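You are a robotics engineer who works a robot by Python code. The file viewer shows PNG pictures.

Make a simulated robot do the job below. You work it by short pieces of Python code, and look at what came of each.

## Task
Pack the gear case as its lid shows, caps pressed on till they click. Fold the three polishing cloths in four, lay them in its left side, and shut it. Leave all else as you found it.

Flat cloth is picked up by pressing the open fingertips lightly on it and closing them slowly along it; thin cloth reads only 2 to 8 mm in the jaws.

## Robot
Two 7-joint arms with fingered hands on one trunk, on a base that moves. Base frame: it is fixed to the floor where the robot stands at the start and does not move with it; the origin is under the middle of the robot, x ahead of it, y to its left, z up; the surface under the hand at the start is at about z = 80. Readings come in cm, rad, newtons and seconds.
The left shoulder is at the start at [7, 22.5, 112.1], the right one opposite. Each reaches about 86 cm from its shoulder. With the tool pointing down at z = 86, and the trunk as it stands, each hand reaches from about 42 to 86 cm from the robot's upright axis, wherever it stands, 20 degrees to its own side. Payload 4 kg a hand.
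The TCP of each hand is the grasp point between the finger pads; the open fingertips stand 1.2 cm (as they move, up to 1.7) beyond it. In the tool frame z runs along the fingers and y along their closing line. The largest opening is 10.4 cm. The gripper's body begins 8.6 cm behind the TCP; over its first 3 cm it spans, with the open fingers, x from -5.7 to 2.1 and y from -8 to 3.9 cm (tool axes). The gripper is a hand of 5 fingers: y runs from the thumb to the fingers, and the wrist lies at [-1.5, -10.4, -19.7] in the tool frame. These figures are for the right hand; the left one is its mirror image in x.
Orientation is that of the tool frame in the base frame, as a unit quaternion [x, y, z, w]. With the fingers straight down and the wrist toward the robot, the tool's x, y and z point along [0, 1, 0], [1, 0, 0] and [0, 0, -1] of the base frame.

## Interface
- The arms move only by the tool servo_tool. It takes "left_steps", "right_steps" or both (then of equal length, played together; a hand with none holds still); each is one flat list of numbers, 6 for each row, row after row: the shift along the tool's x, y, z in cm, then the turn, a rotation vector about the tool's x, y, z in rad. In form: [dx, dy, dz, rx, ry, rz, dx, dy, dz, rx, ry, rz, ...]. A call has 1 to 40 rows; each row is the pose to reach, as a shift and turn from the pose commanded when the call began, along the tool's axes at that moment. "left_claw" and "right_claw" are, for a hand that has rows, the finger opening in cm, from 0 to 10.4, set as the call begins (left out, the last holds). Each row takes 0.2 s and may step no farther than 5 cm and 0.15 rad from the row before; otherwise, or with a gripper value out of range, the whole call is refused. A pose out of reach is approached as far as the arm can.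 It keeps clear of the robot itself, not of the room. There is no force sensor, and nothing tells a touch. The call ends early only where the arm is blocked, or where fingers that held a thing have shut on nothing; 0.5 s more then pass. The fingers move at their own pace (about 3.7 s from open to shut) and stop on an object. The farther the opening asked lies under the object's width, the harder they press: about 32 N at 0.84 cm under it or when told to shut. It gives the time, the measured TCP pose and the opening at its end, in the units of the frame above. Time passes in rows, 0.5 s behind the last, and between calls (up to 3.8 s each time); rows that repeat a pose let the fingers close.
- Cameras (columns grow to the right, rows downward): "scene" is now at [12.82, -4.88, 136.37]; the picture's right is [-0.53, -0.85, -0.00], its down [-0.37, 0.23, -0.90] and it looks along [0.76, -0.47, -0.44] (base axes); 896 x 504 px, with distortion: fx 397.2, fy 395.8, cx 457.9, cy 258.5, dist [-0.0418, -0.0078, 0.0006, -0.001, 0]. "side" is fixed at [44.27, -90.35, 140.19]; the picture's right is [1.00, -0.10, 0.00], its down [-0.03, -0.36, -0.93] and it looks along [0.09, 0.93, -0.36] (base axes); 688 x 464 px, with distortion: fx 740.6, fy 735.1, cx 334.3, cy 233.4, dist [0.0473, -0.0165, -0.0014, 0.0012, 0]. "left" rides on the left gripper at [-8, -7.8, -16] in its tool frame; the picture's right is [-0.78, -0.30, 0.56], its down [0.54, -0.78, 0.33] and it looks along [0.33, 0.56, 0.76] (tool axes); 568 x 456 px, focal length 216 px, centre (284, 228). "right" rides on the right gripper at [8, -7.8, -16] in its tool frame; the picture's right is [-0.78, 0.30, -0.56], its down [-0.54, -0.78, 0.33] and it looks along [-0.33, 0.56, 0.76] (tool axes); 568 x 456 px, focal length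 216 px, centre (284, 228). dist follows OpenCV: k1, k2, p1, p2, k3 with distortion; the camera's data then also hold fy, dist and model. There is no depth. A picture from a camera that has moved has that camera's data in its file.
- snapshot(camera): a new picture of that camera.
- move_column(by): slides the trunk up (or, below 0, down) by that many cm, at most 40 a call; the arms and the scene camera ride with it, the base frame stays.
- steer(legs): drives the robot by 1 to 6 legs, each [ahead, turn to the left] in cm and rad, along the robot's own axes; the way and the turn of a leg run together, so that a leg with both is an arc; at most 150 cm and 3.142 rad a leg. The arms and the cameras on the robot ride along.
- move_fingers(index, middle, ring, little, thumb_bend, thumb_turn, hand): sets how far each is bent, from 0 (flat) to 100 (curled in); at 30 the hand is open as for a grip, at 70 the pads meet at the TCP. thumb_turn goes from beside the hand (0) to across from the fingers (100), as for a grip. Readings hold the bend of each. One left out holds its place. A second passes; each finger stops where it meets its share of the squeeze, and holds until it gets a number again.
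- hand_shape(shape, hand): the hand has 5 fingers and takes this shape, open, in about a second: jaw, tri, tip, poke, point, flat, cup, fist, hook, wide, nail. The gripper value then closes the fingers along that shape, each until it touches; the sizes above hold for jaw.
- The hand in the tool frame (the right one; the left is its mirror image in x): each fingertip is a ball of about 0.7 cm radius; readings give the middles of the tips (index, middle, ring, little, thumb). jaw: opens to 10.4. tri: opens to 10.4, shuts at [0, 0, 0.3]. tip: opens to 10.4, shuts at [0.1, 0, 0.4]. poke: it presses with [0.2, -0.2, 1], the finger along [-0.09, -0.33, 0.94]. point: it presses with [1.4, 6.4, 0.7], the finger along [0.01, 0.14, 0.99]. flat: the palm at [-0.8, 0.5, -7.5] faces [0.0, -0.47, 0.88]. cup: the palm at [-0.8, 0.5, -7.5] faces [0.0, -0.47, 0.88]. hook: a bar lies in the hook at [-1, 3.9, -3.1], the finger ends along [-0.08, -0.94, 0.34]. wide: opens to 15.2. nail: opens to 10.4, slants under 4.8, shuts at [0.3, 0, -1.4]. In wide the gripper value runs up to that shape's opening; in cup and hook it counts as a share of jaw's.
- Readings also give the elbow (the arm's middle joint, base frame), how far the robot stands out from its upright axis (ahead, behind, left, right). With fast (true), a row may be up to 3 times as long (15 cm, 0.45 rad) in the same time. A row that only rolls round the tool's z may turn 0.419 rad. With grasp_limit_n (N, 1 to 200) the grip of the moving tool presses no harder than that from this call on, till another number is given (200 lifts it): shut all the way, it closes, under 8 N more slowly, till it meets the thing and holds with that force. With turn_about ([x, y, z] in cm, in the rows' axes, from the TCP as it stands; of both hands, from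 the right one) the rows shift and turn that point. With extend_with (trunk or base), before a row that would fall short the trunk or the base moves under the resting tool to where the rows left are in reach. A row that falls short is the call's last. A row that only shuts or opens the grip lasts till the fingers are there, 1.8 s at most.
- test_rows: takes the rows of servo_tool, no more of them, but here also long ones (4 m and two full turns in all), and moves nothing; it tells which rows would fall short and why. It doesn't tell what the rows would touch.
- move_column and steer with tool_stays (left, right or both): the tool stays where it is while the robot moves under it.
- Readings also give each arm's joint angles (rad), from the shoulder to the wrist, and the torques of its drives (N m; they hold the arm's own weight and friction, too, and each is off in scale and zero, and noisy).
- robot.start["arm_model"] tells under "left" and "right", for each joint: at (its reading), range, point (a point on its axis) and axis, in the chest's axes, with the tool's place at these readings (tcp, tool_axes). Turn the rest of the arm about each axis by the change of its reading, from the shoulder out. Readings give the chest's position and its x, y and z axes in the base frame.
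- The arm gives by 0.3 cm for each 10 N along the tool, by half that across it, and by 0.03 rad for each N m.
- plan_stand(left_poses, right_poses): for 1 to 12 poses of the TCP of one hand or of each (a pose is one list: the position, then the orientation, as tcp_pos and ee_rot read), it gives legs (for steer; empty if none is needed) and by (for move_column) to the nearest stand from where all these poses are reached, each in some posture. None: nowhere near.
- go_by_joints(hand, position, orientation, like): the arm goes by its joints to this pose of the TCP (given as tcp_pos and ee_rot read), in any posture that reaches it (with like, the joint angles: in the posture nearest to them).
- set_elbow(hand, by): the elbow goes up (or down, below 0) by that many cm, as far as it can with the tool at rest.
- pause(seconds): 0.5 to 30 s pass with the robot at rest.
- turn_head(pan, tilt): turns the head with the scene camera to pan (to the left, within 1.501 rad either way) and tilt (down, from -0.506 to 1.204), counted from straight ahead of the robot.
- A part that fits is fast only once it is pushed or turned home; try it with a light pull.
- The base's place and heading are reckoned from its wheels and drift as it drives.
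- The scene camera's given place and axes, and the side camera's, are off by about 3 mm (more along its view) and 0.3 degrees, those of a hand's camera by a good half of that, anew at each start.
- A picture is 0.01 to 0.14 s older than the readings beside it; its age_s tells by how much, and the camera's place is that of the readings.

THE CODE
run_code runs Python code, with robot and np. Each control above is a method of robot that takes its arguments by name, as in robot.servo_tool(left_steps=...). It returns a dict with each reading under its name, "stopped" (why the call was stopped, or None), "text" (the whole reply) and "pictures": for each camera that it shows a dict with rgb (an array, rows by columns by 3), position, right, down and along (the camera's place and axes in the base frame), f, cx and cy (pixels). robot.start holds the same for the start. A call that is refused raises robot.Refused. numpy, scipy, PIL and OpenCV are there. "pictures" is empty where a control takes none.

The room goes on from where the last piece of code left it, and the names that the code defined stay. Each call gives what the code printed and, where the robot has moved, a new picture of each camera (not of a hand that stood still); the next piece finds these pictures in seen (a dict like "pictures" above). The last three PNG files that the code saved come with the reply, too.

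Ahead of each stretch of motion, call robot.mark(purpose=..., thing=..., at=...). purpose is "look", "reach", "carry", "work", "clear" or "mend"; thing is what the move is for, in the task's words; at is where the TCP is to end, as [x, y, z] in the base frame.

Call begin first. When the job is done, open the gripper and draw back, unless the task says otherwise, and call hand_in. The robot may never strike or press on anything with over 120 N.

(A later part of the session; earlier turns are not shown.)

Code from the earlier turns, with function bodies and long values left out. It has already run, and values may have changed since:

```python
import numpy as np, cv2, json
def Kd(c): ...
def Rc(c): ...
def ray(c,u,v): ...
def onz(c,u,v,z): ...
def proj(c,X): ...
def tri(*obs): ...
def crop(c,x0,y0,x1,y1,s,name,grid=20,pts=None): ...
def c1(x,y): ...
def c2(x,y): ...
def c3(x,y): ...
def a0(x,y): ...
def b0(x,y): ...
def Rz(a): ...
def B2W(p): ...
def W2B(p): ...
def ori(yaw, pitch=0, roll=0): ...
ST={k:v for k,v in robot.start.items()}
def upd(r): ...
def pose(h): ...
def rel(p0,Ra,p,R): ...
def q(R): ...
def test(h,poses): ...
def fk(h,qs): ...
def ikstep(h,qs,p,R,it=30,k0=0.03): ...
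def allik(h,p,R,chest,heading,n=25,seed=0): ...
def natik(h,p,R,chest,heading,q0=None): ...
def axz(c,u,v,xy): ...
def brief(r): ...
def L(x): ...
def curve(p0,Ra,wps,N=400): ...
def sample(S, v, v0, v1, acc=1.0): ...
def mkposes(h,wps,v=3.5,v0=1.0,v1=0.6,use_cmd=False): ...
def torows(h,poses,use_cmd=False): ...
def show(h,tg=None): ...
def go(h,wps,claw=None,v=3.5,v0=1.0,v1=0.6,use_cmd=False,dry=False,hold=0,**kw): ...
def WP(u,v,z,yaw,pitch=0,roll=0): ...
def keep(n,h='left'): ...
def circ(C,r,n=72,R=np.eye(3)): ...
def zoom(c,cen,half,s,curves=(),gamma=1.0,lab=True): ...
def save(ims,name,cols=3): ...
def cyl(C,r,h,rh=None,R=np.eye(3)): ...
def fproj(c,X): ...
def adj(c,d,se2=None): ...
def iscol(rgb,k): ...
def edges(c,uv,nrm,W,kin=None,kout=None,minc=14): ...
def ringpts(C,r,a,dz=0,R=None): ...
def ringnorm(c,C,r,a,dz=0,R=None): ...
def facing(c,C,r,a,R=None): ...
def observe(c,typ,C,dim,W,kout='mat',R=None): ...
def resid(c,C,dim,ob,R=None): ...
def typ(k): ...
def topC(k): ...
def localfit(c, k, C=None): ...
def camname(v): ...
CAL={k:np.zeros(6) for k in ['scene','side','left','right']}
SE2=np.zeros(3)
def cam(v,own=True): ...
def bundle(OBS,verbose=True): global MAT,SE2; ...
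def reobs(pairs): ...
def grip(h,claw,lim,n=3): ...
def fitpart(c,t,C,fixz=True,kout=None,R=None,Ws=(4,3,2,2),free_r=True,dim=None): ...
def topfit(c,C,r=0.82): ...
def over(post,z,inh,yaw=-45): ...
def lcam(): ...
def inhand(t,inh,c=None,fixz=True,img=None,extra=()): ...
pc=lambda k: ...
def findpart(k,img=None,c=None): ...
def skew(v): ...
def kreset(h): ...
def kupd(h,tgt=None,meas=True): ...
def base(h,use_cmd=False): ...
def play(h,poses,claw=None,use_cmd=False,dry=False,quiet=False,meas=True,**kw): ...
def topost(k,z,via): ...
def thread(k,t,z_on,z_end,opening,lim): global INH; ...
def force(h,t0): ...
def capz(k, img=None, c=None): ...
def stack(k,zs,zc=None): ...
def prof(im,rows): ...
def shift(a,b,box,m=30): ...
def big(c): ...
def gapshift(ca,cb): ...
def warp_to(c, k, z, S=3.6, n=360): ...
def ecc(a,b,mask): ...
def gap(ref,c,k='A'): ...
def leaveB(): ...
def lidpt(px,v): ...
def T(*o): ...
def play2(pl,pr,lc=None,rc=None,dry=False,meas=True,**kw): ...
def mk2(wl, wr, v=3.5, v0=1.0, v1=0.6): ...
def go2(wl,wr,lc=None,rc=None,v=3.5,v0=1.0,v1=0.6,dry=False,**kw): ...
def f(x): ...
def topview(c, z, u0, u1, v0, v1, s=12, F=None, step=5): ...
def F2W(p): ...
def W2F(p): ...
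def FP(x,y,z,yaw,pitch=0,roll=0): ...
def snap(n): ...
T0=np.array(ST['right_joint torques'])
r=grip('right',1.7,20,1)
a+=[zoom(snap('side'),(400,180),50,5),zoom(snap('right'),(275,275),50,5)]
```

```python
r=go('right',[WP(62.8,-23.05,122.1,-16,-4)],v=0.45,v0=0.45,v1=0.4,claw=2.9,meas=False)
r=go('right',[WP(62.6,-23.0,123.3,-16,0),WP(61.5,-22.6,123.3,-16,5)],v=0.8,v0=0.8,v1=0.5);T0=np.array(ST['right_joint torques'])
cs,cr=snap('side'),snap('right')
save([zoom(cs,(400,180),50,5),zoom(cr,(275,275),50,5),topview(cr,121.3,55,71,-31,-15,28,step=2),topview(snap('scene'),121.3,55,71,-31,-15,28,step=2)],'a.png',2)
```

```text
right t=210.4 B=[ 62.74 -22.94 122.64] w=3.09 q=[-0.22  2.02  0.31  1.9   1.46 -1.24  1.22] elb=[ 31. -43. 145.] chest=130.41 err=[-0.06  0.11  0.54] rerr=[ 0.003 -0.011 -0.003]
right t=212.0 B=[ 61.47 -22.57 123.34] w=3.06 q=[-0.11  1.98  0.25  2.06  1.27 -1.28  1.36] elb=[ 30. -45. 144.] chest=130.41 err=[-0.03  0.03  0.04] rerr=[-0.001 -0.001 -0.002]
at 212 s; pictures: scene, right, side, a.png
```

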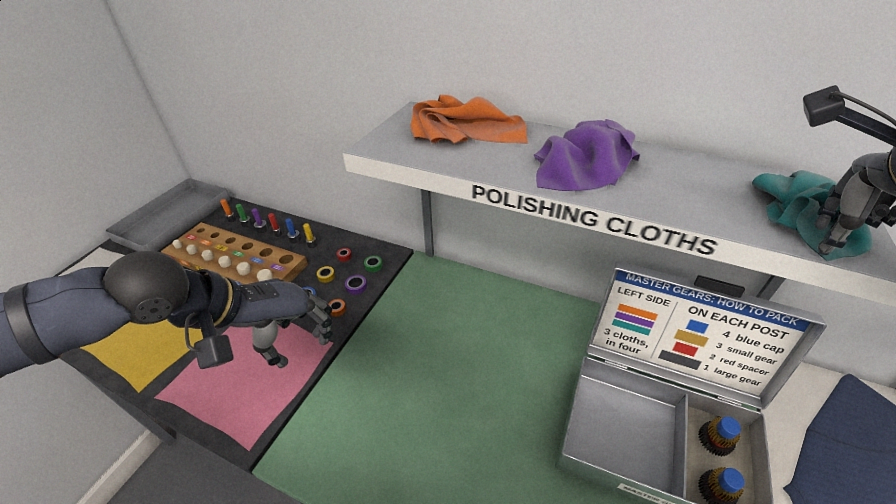

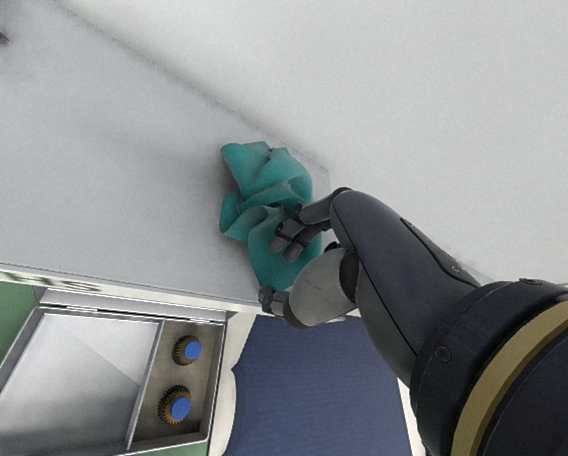

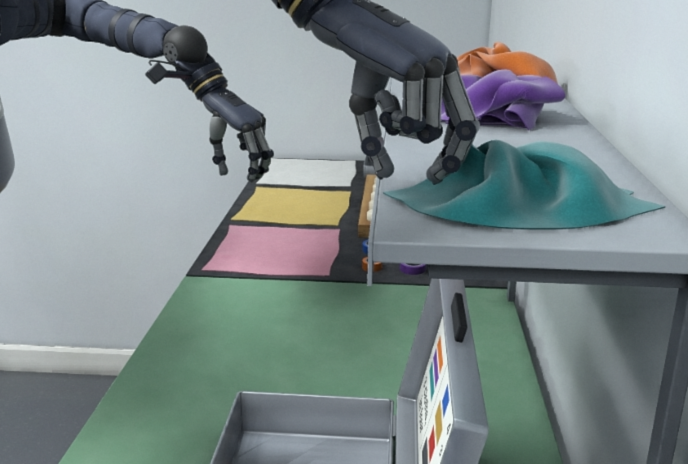

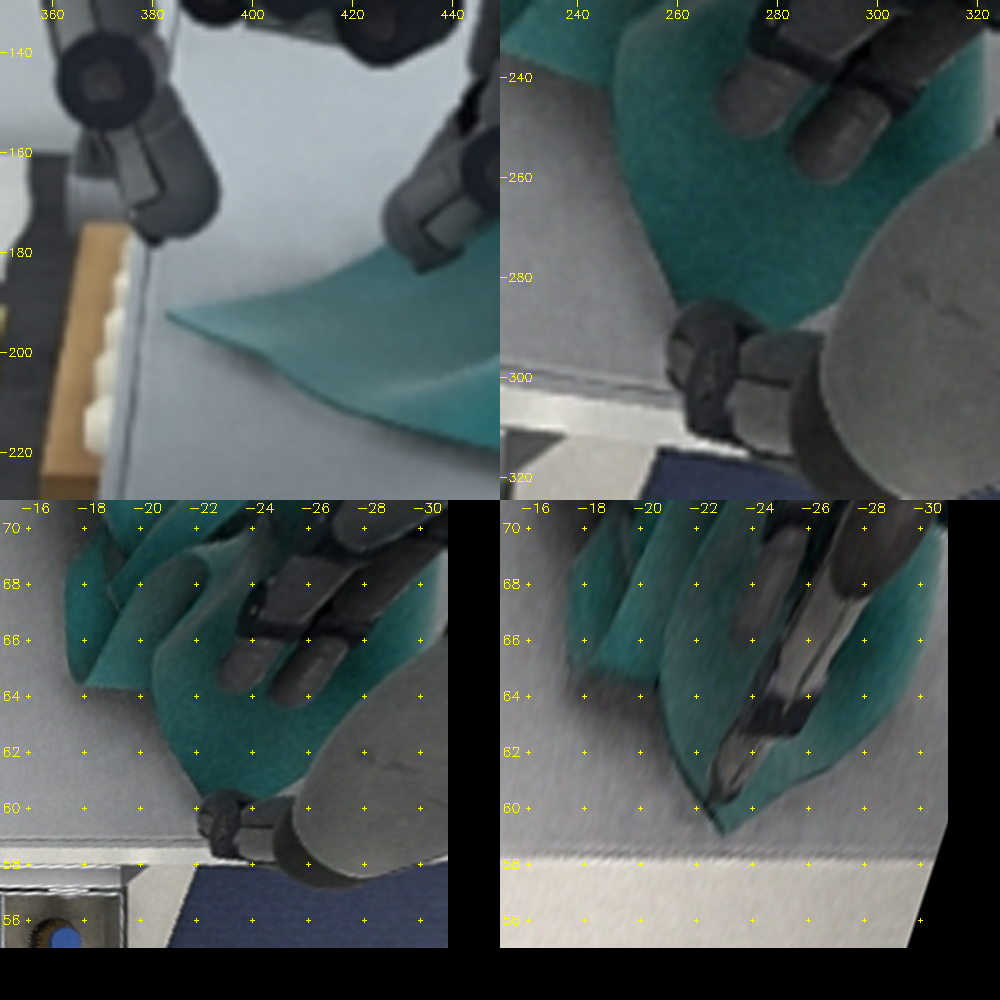

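```python
robot.mark(purpose="reach",thing="teal polishing cloth",at=L(B2W([62.35,-23.35,122.0])))
r=go('right',[WP(62.35,-23.35,123.0,-15,4),WP(62.35,-23.35,121.95,-15,4)],v=0.5,v0=0.5,v1=0.3,meas=False);force('right',T0);print(r['right_fingertips'])
a=[zoom(snap('side'),(410,185),50,5),zoom(snap('right'),(275,275),50,5)]
r=grip('right',1.7,20,1);force('right',T0)
a+=[zoom(snap('side'),(410,185),50,5),zoom(snap('right'),(275,275),50,5)];save(a,'a.png',2)
```

```text
right t=213.4 B=[ 62.26 -23.29 122.38] w=2.99 q=[-0.12  1.96  0.23  2.03  1.27 -1.25  1.31] elb=[ 30. -45. 143.] chest=130.42 err=[-0.09  0.06  0.43] rerr=[ 0.004 -0.006 -0.003]
force on hand [ 0.4 -0.2  6.7] dtau [-3.4  -0.34 -2.56  1.16  0.77 -0.07 -0.14]
[[0.88, 2.12, 0.39], [-0.95, 2.16, 0.36], [-2.51, -0.73, -5.63], [-3.55, -0.85, -6.25], [-0.1, -2.13, 0.33]]
right t=214.5 B=[ 62.34 -23.35 122.08] w=1.29 q=[-0.12  1.95  0.23  2.03  1.26 -1.24  1.32] elb=[ 30. -45. 143.] chest=130.4
None [[0.83, 1.0, 0.28], [-0.93, 0.96, 0.17], [-2.51, -0.68, -6.03], [-3.56, -0.71, -6.62], [0.05, -0.5, -0.04]]
force on hand [ 2.  -1.1  2. ] dtau [-1.11 -0.18 -0.73  1.23  0.34  0.    0.  ]
at 215 s; pictures: scene, right, side, a.png
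```

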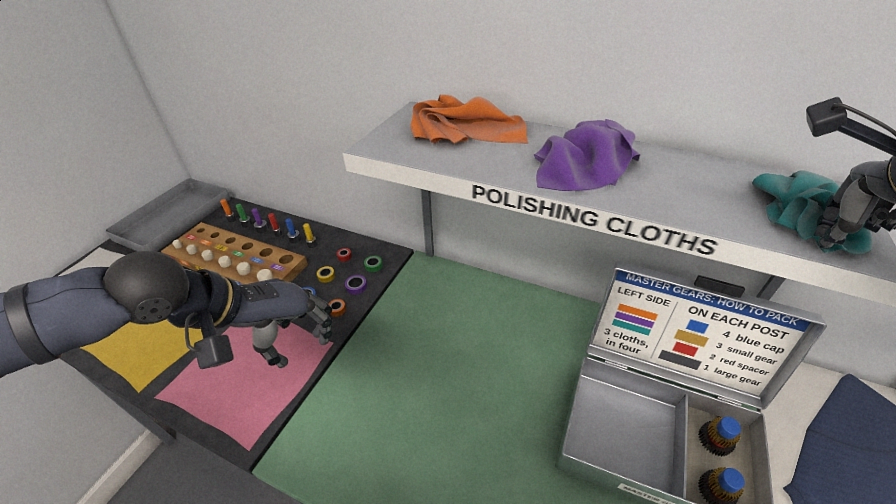

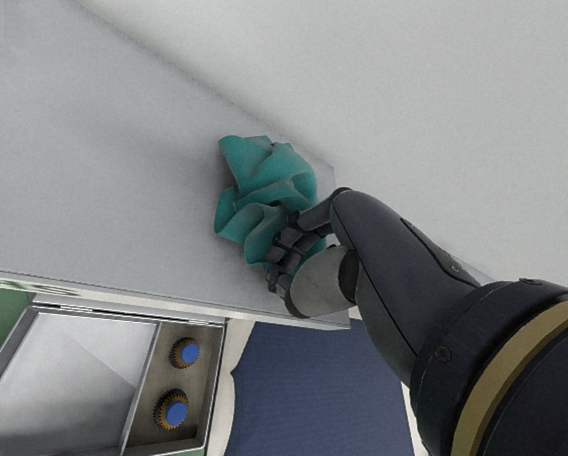

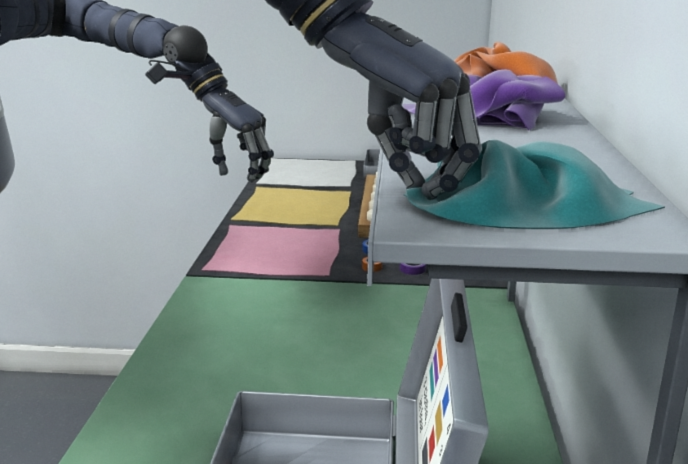

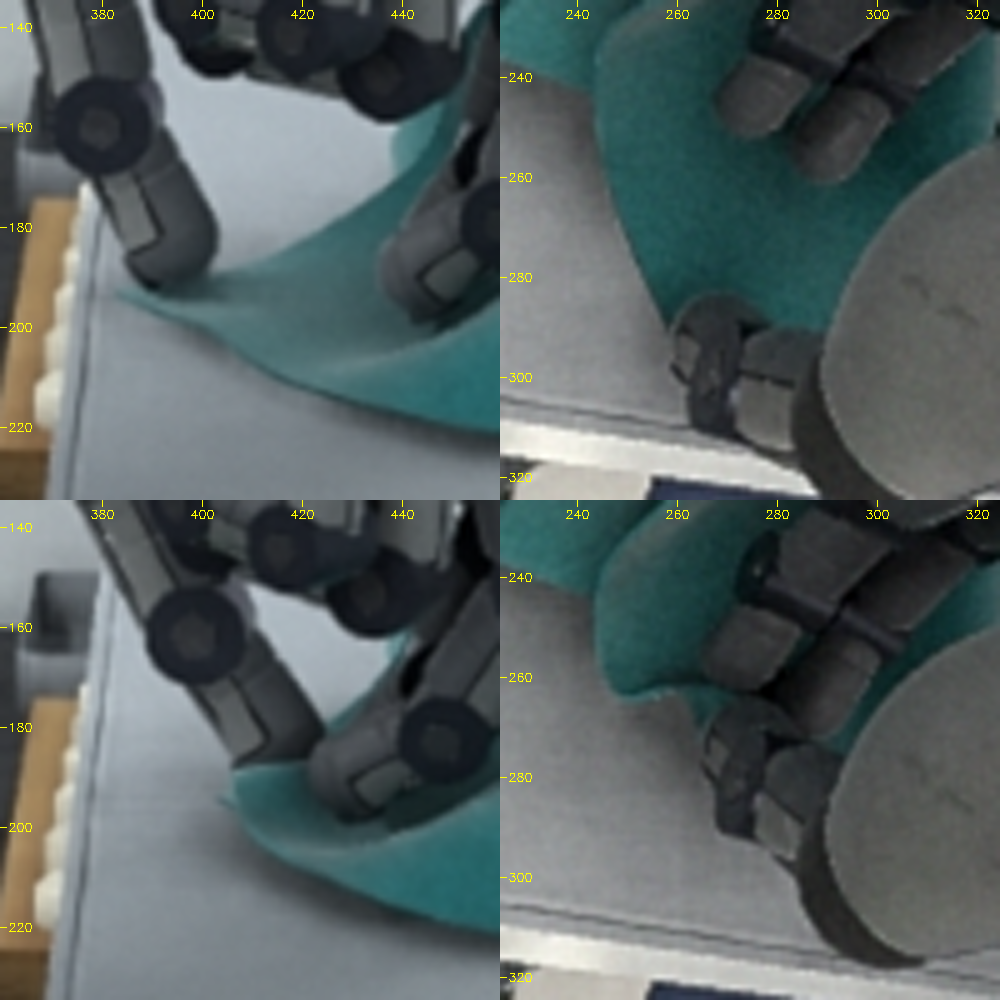

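```python
r=grip('right',0,20,1)
robot.mark(purpose="carry",thing="teal polishing cloth",at=L(F2W([48,-3,122])))
r=go('right',[WP(61.7,-23,126,-15,2),WP(58.5,-20.5,131,-8)],v=1.8,v0=0.6,v1=1.2);print(r['right_fingertips'])
```

```text
right t=215.2 B=[ 62.35 -23.35 122.15] w=0.68 q=[-0.12  1.95  0.23  2.03  1.26 -1.24  1.32] elb=[ 30. -45. 143.] chest=130.41
None [[0.88, 0.92, 0.32], [-0.91, 0.76, 0.33], [-2.55, -0.5, -6.39], [-3.65, -0.65, -7.01], [0.27, -0.65, 0.07]]
right t=217.1 B=[ 58.47 -20.5  131.04] w=0.17 q=[-0.01  2.05  0.37  1.97  1.59 -1.36  1.09] elb=[ 28. -44. 146.] chest=130.41 err=[-0.03 -0.    0.04] rerr=[ 0.003  0.    -0.001]
[[0.87, 0.93, 0.37], [-0.66, 0.48, 0.25], [-2.63, -0.49, -6.61], [-3.65, -0.65, -7.01], [0.26, -0.71, 0.24]]
at 217 s; pictures: scene, right, side
```

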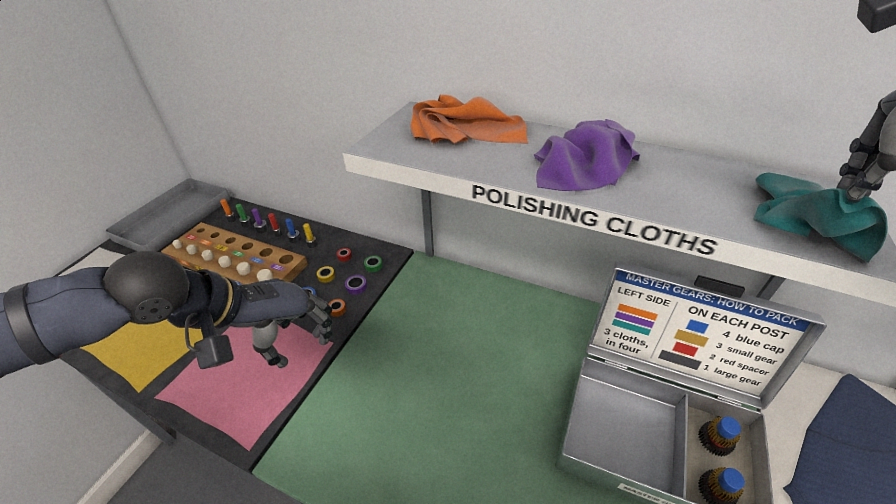

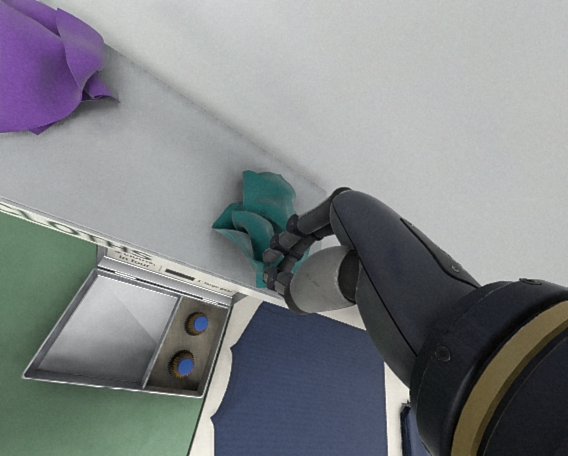

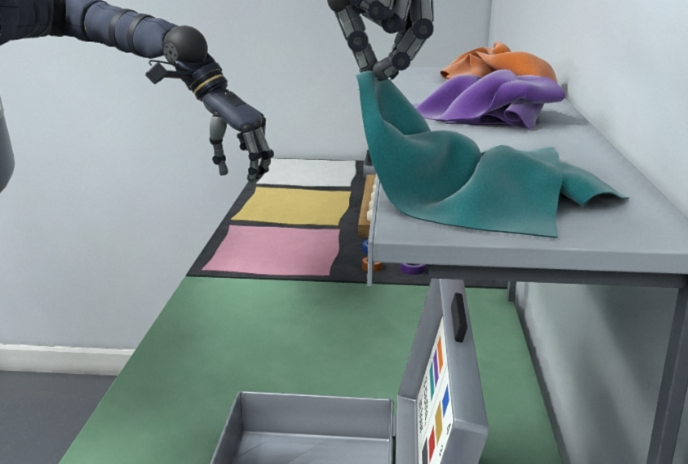

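```python
path=[WP(53,-13,135,10),WP(47,-1,134,35),FP(48,-3,124,35)]
go('right',path,dry=True)
r=go('right',path,v=2.4,v0=1.0,v1=0.5);print(r['right_fingertips'])
```

```text
16 rows every row is in reach
right t=221.8 B=[ 45.4   16.06 124.  ] w=0.0 q=[-0.93  2.56  1.27  2.    1.6  -0.96  0.87] elb=[ 43. -25. 147.] chest=130.47 err=[0.04 0.07 0.  ] rerr=[ 0.002 -0.002 -0.006]
[[0.99, 0.55, 0.28], [-0.76, 0.41, 0.32], [-2.63, -0.49, -6.61], [-3.65, -0.65, -7.01], [0.27, -0.26, 0.11]]
at 222 s; pictures: scene, right, side
```

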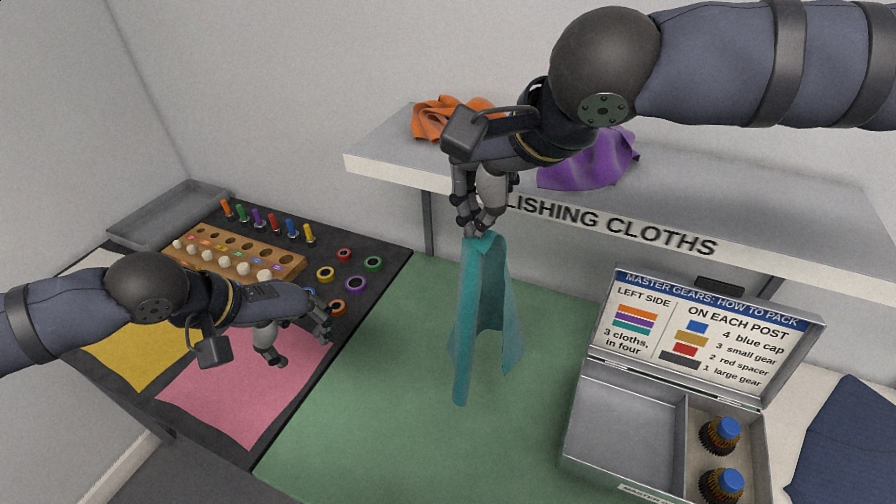

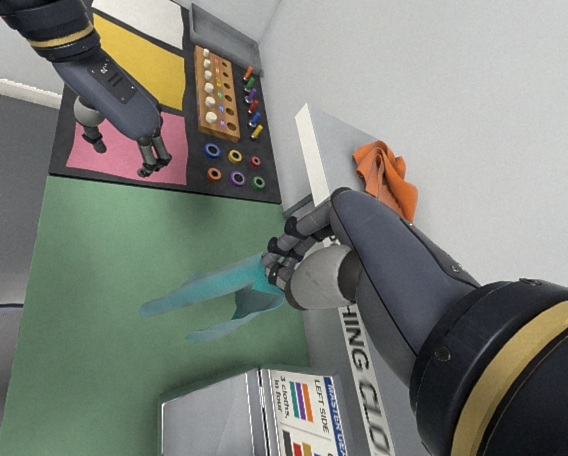

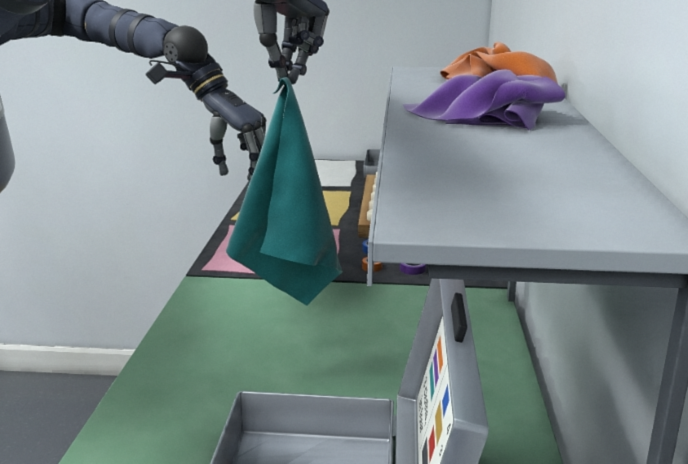

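```python
keep(12)
cs,cc,cr,cl=snap('side'),snap('scene'),snap('right'),snap('left')
save([zoom(cs,(285,190),125,3,gamma=.7),zoom(cc,(485,310),105,3,gamma=.7),zoom(cr,(210,295),85,4,gamma=.8),cl['rgb']],'a.png',2)
chest=np.array(ST['chest position']);hd=ST['robot x, y, heading'][2]
for o in allik('right',*pose('right'),chest,hd,n=20)[:12]: print(o)
```

```text
(array([ 1.88,  0.61, -1.49,  2.  , -1.71,  1.25, -2.29]), array([ 46., -24., 139.]), 0.52)
(array([ 1.95,  0.61, -1.58,  2.  , -1.67,  1.18, -2.28]), array([ 46., -24., 141.]), 0.52)
(array([ 1.89,  0.61, -1.5 ,  2.  , -1.7 ,  1.24, -2.29]), array([ 46., -24., 139.]), 0.52)
(array([ 1.69,  0.58, -1.28,  2.  ,  1.34, -1.41,  0.82]), array([ 48., -23., 135.]), 0.52)
(array([ 1.88,  0.61, -1.49,  2.  , -1.71,  1.25, -2.29]), array([ 46., -24., 139.]), 0.52)
(array([ 1.71,  0.59, -1.3 ,  2.  ,  1.35, -1.39,  0.82]), array([ 47., -23., 135.]), 0.52)
(array([ 1.31,  0.38, -0.81,  2.  ,  1.09, -1.81,  0.68]), array([ 47., -16., 124.]), 0.2)
at 223 s; pictures: a.png
```

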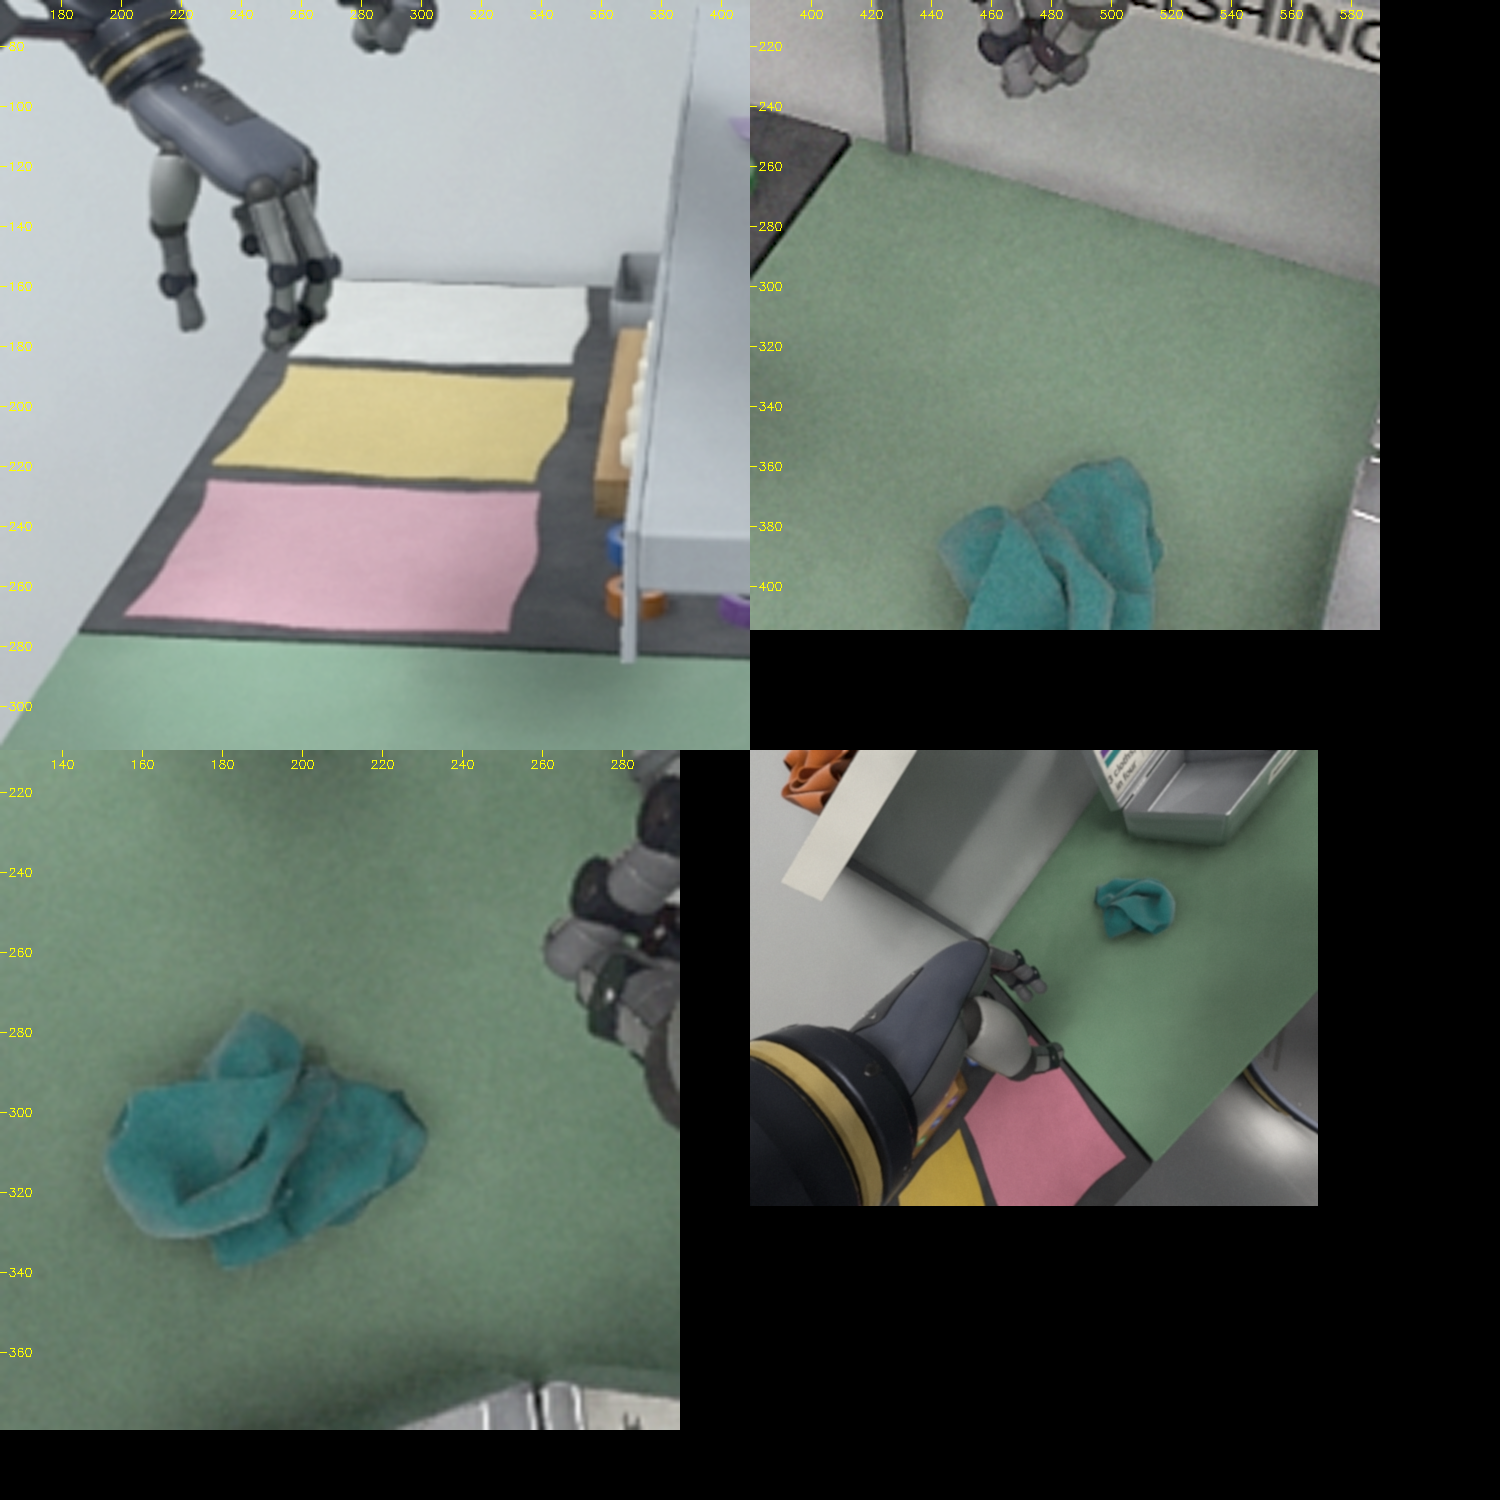

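```python
save([zoom(cc,(482,400),60,6,gamma=.7),zoom(cs,(285,365),60,6,gamma=.7),topview(cc,81,38,62,-22,6,26,F2W,2),topview(cl,81,38,62,-22,6,26,F2W,2)],'a.png',2)
qa=np.array(ST['right_joint angles'])
for tgt in [FP(48,-8,100,30),FP(48,-12,110,20)]:
    m,j,qb,pts=natik('right',*tgt,chest,hd,q0=[0.8,0.4,-0.8,1.9,0.5,-1.4,0.5]);print(m,j,qb.round(2))
    for t in np.linspace(0,1,9):
        x,R,pts,_=fk('right',qa+(qb-qa)*t)
        print('  ',W2B(Rz(hd)@x+chest).round(0),W2B(Rz(hd)@pts[5]+chest).round(0),W2B(Rz(hd)@pts[3]+chest).round(0))
```

```text
0.42 4 [ 0.75  0.64 -0.98  2.09  0.65 -1.35  0.62]
   [ 45.  16. 124.] [ 41.   6. 144.] [ 43. -24. 147.]
   [ 57.   3. 125.] [ 47.  -3. 144.] [ 39. -33. 148.]
   [ 62. -10. 125.] [ 50. -13. 143.] [ 35. -40. 145.]
   [ 63. -20. 120.] [ 51. -21. 139.] [ 31. -46. 139.]
   [ 62. -24. 113.] [ 51. -25. 133.] [ 30. -48. 132.]
   [ 59. -20. 106.] [ 51. -24. 126.] [ 30. -47. 124.]
   [ 57. -12. 100.] [ 50. -17. 121.] [ 32. -43. 117.]
   [53. -0. 99.] [ 47.  -8. 119.] [ 36. -36. 112.]
   [ 47.  11. 100.] [ 42.   2. 120.] [ 40. -28. 111.]
0.3 4 [ 1.1   0.79 -1.06  2.21  0.88 -1.49  0.89]
   [ 45.  16. 124.] [ 41.   6. 144.] [ 43. -24. 147.]
   [ 56.   4. 126.] [ 46.  -3. 145.] [ 38. -33. 149.]
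   [ 60.  -9. 127.] [ 48. -13. 146.] [ 34. -40. 146.]
   [ 61. -18. 124.] [ 49. -20. 143.] [ 30. -45. 141.]
   [ 60. -21. 119.] [ 49. -24. 138.] [ 29. -48. 134.]
   [ 58. -18. 113.] [ 49. -23. 133.] [ 31. -47. 127.]
   [ 56. -10. 110.] [ 49. -17. 130.] [ 34. -43. 122.]
   [ 53.  -1. 109.] [ 47.  -9. 129.] [ 39. -37. 119.]
   [ 49.   8. 110.] [ 42.  -1. 130.] [ 44. -30. 120.]
at 223 s; pictures: a.png
```

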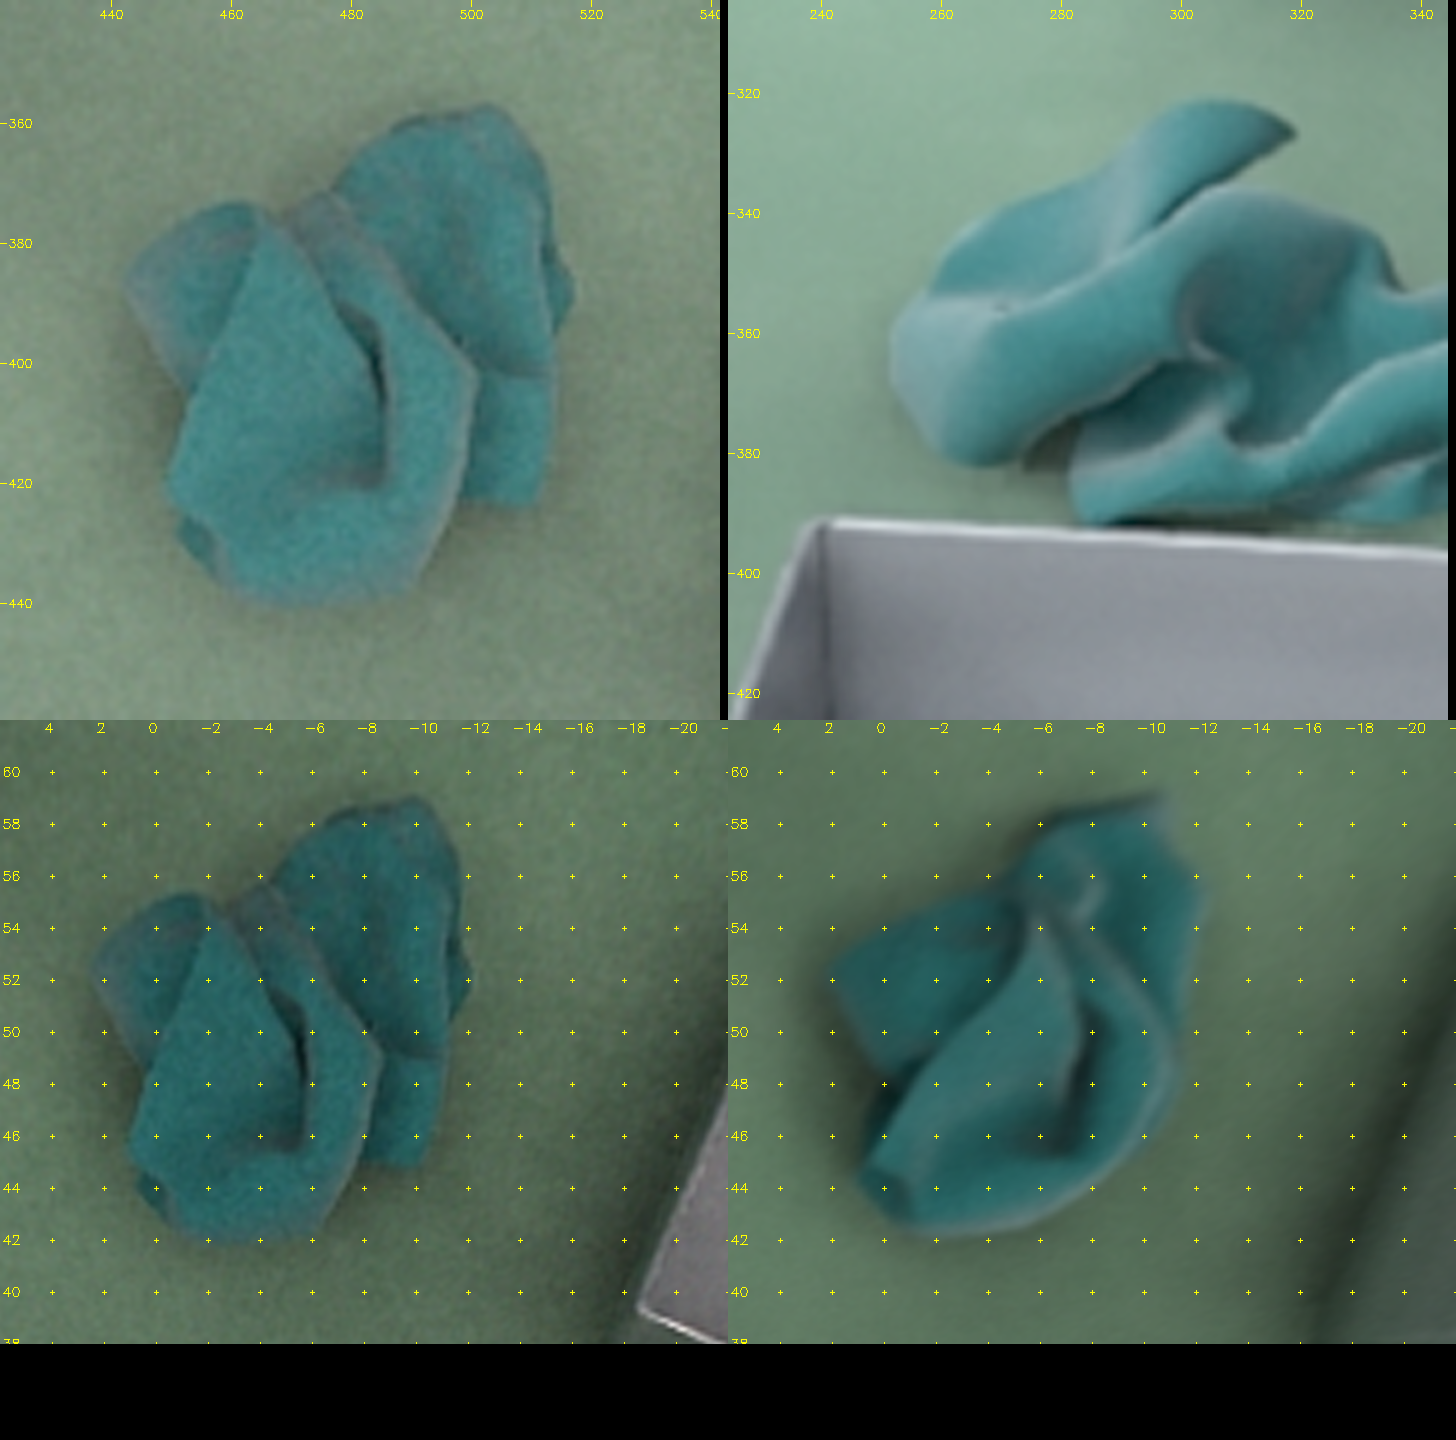

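```python
robot.mark(purpose="mend",thing="teal polishing cloth",at=L(F2W([38,-34,116])))
path=[FP(44,-18,122,15),FP(35,-36,116,0)]
print(W2B(path[-1][0]));go('right',path,dry=True)
r=go('right',path,v=3.5,claw=5)
for o in allik('right',*pose('right'),chest,hd,n=14)[:12]: print(o)
```

```text
[ 46.2839905  -19.46258523 116.        ]
14 rows every row is in reach
right t=226.1 B=[ 46.32 -19.55 115.98] w=5.0 q=[-0.72  1.25  1.1   2.5   1.32 -1.46  0.64] elb=[ 23. -50. 123.] chest=130.29 err=[ 0.04 -0.09 -0.02] rerr=[0.003 0.001 0.004]
(array([-0.53,  1.21,  0.95,  2.51, -1.84,  1.53, -2.53]), array([ 23., -49., 121.]), 0.01)
(array([ 1.41,  1.88, -1.2 ,  2.51, -1.77,  1.14, -2.44]), array([ 20., -51., 133.]), 0.01)
(array([-0.45,  1.19,  0.9 ,  2.51,  1.29, -1.56,  0.6 ]), array([ 24., -48., 120.]), 0.01)
(array([ 2.39, -0.38,  2.01,  2.51, -1.36, -1.23, -2.13]), array([ 31.,   0., 153.]), 0.01)
(array([ 0.67,  2.11, -0.67,  2.51, -1.72,  0.76, -2.36]), array([ 18., -48., 144.]), 0.01)
(array([-0.53,  1.21,  0.96,  2.51, -1.84,  1.53, -2.53]), array([ 23., -49., 121.]), 0.01)
(array([-0.53,  1.21,  0.95,  2.51, -1.84,  1.53, -2.53]), array([ 23., -49., 121.]), 0.01)
at 226 s; pictures: scene, right, side
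```

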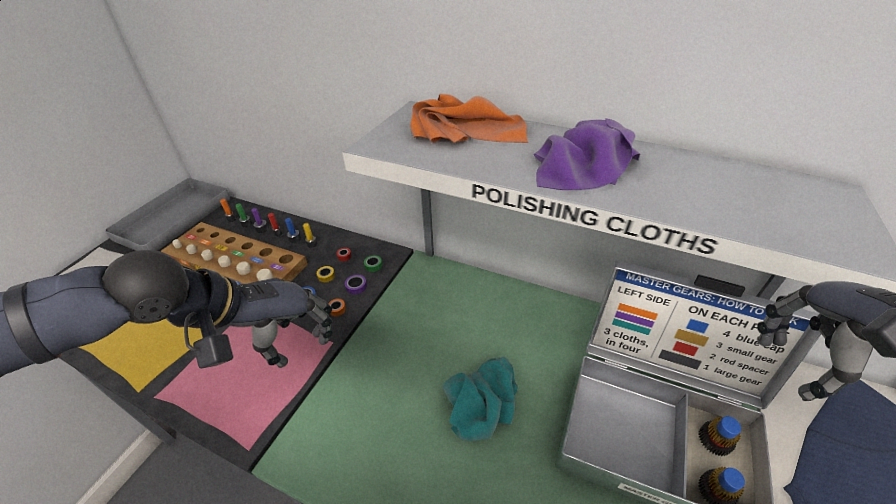

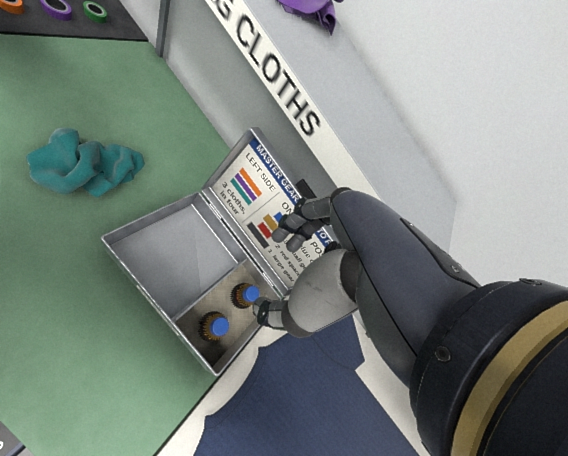

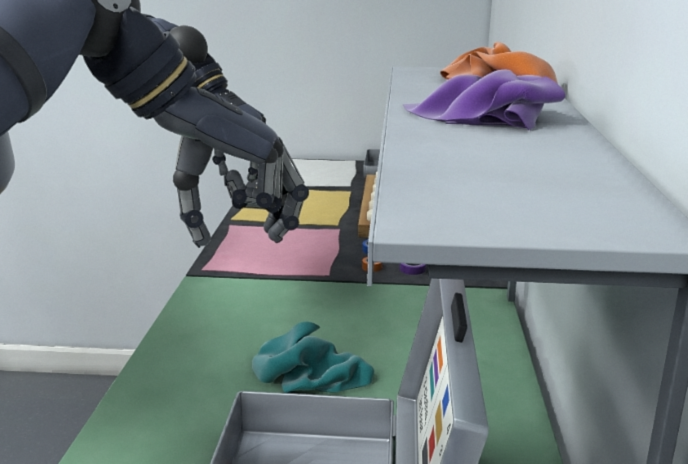

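```python
def snaps(): return {n:snap(n) for n in ['scene','side','left','right']}
def multi(V,X,half_cm=9,size=480,curves=(),names=None,gamma=.7):
    o=[]
    for n in (names or V):
        c=V[n];d=(np.array(X)-c['position'])@c['along'];h=int(np.clip(half_cm*c['f']/max(d,5),14,190));s=max(1,int(round(size/2/h)))
        o.append(zoom(c,np.clip(proj(c,X)[0],0,c['rgb'].shape[1::-1]),h,s,curves,gamma))
    return o
V=snaps();save(multi(V,F2W([49,-3,84]),8,640),'a.png',2)
```

```text
at 226 s; pictures: a.png
```

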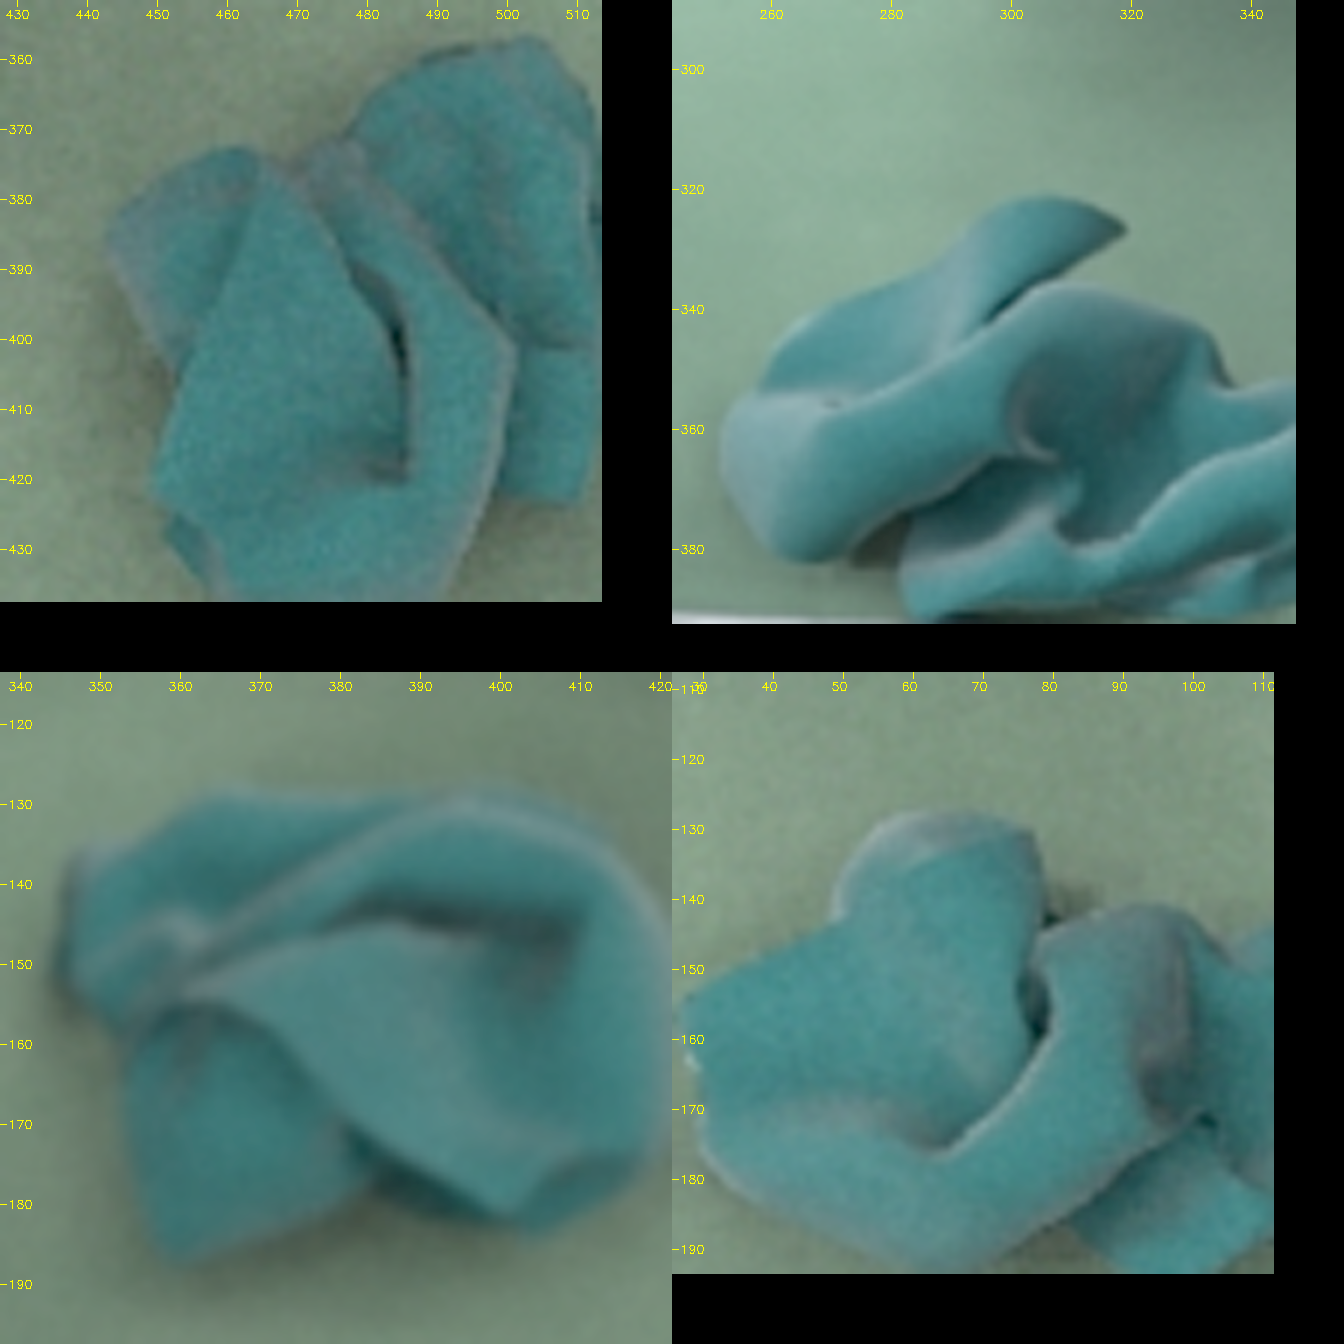

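```python
def TF(V,**k):
    X,e=tri(*[(V[n],*k[n]) for n in k]);print(W2F(X).round(2),e);return X
X=TF(V,scene=(464.5,373),side=(319.3,326.7))
X=TF(V,scene=(464.5,373),side=(319.3,326.7),right=(76,130),left=(354,160))
def curve3(V,a,pa,b,pb):
    # match polyline pa in view a with polyline pb in view b by epipolar distance
    pb=np.array(pb,float);t=np.linspace(0,len(pb)-1,120);q_=np.c_[np.interp(t,range(len(pb)),pb[:,0]),np.interp(t,range(len(pb)),pb[:,1])];o=[]
    for p in pa:
        rs=[tri((V[a],*p),(V[b],*x)) for x in q_];i=int(np.argmin([r[1][0] for r in rs]));o.append(rs[i][0]);print(p,W2F(rs[i][0]).round(1),rs[i][1][0])
    return np.array(o)
e1=curve3(V,'scene',[(463,380),(460,388),(457,396),(454,405),(450,418)],'left',[(354,160),(360,156),(365,155.5),(372,160),(378,168),(388,175),(400,180)])
e2=curve3(V,'scene',[(469,378),(474,385),(479,393),(483,401)],'side',[(319.3,326.7),(310,332),(300,338.5),(294,343)])
save(multi(V,X,7,560,[e1,e2,np.array([X,X])]),'a.png',2)
```

```text
[52.89 -1.8  85.19] [0.1, 0.1]
[53.02 -1.58 85.14] [0.3, 0.03, 0.18, 0.21]
(463, 380) [50.6 -1.5 86.4] 0.01
(460, 388) [49.4 -0.9 85.6] 0.0
(457, 396) [48.7 -0.4 84.1] 0.0
(454, 405) [47.4  0.2 83.2] 0.01
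(450, 418) [45.3  0.9 82.5] 0.02
(469, 378) [51.7 -2.6 85.2] 0.0
(474, 385) [50.3 -3.5 85.2] 0.01
(479, 393) [48.8 -4.4 85. ] 0.01
(483, 401) [47.7 -5.  84.8] 0.4
at 226 s; pictures: a.png
```

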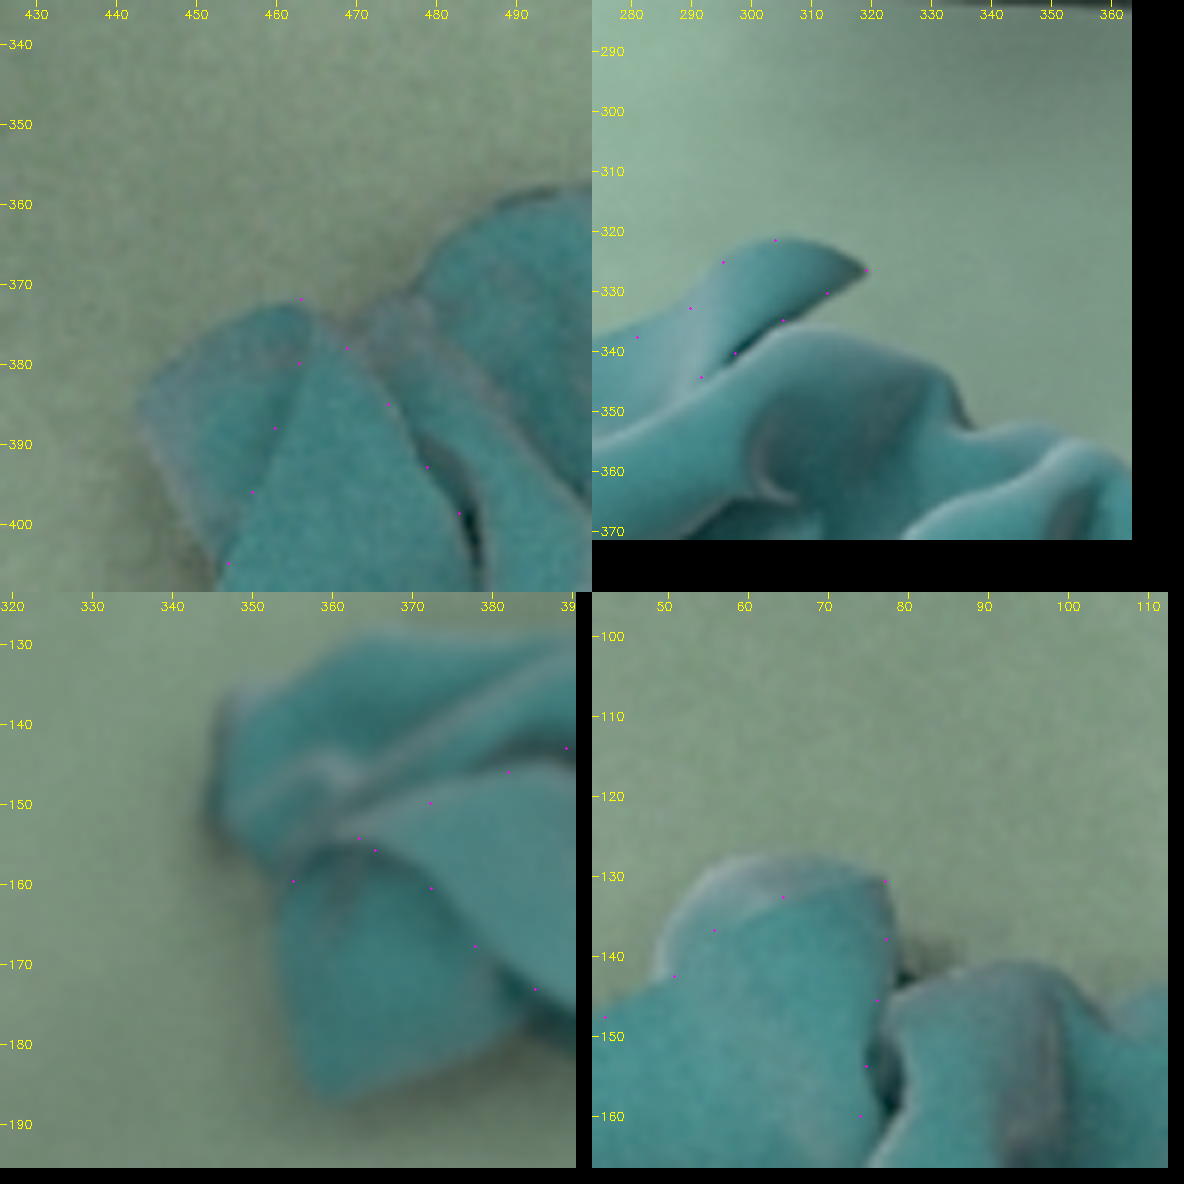

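```python
robot.mark(purpose="mend",thing="teal polishing cloth",at=L(F2W([50.7,-2.1,84.7])))
path=[FP(44,-22,105,8),FP(50.3,-4,92,12),FP(50.7,-2.1,88,12),FP(50.7,-2.1,84.7,12)]
go('right',path,dry=True)
r=go('right',path,v=4,v1=0.5,claw=6.5)
V=snaps();a=multi(V,F2W([50.7,-2.1,85]),6,480,names=['side','right','left'])
r=grip('right',0,20,1)
V=snaps();a+=multi(V,F2W([50.7,-2.1,85]),6,480,names=['side','right','left']);save(a,'a.png')
```

```text
18 rows every row is in reach
right t=231.1 B=[47.43 17.91 84.71] w=6.29 q=[ 0.44  0.27 -0.94  1.67  0.08 -1.23  0.77] elb=[ 32. -19. 102.] chest=130.33 err=[-0.06  0.03  0.01] rerr=[ 0.004  0.    -0.003]
right t=234.4 B=[47.47 17.94 84.73] w=0.0 q=[ 0.44  0.27 -0.94  1.67  0.08 -1.23  0.77] elb=[ 32. -19. 102.] chest=130.33
None [[0.8, 0.16, 0.47], [-0.65, 0.43, 0.43], [-2.55, -0.67, -6.04], [-3.69, -0.86, -6.67], [0.0, -1.23, 0.42]]
at 234 s; pictures: scene, right, side, a.png
```

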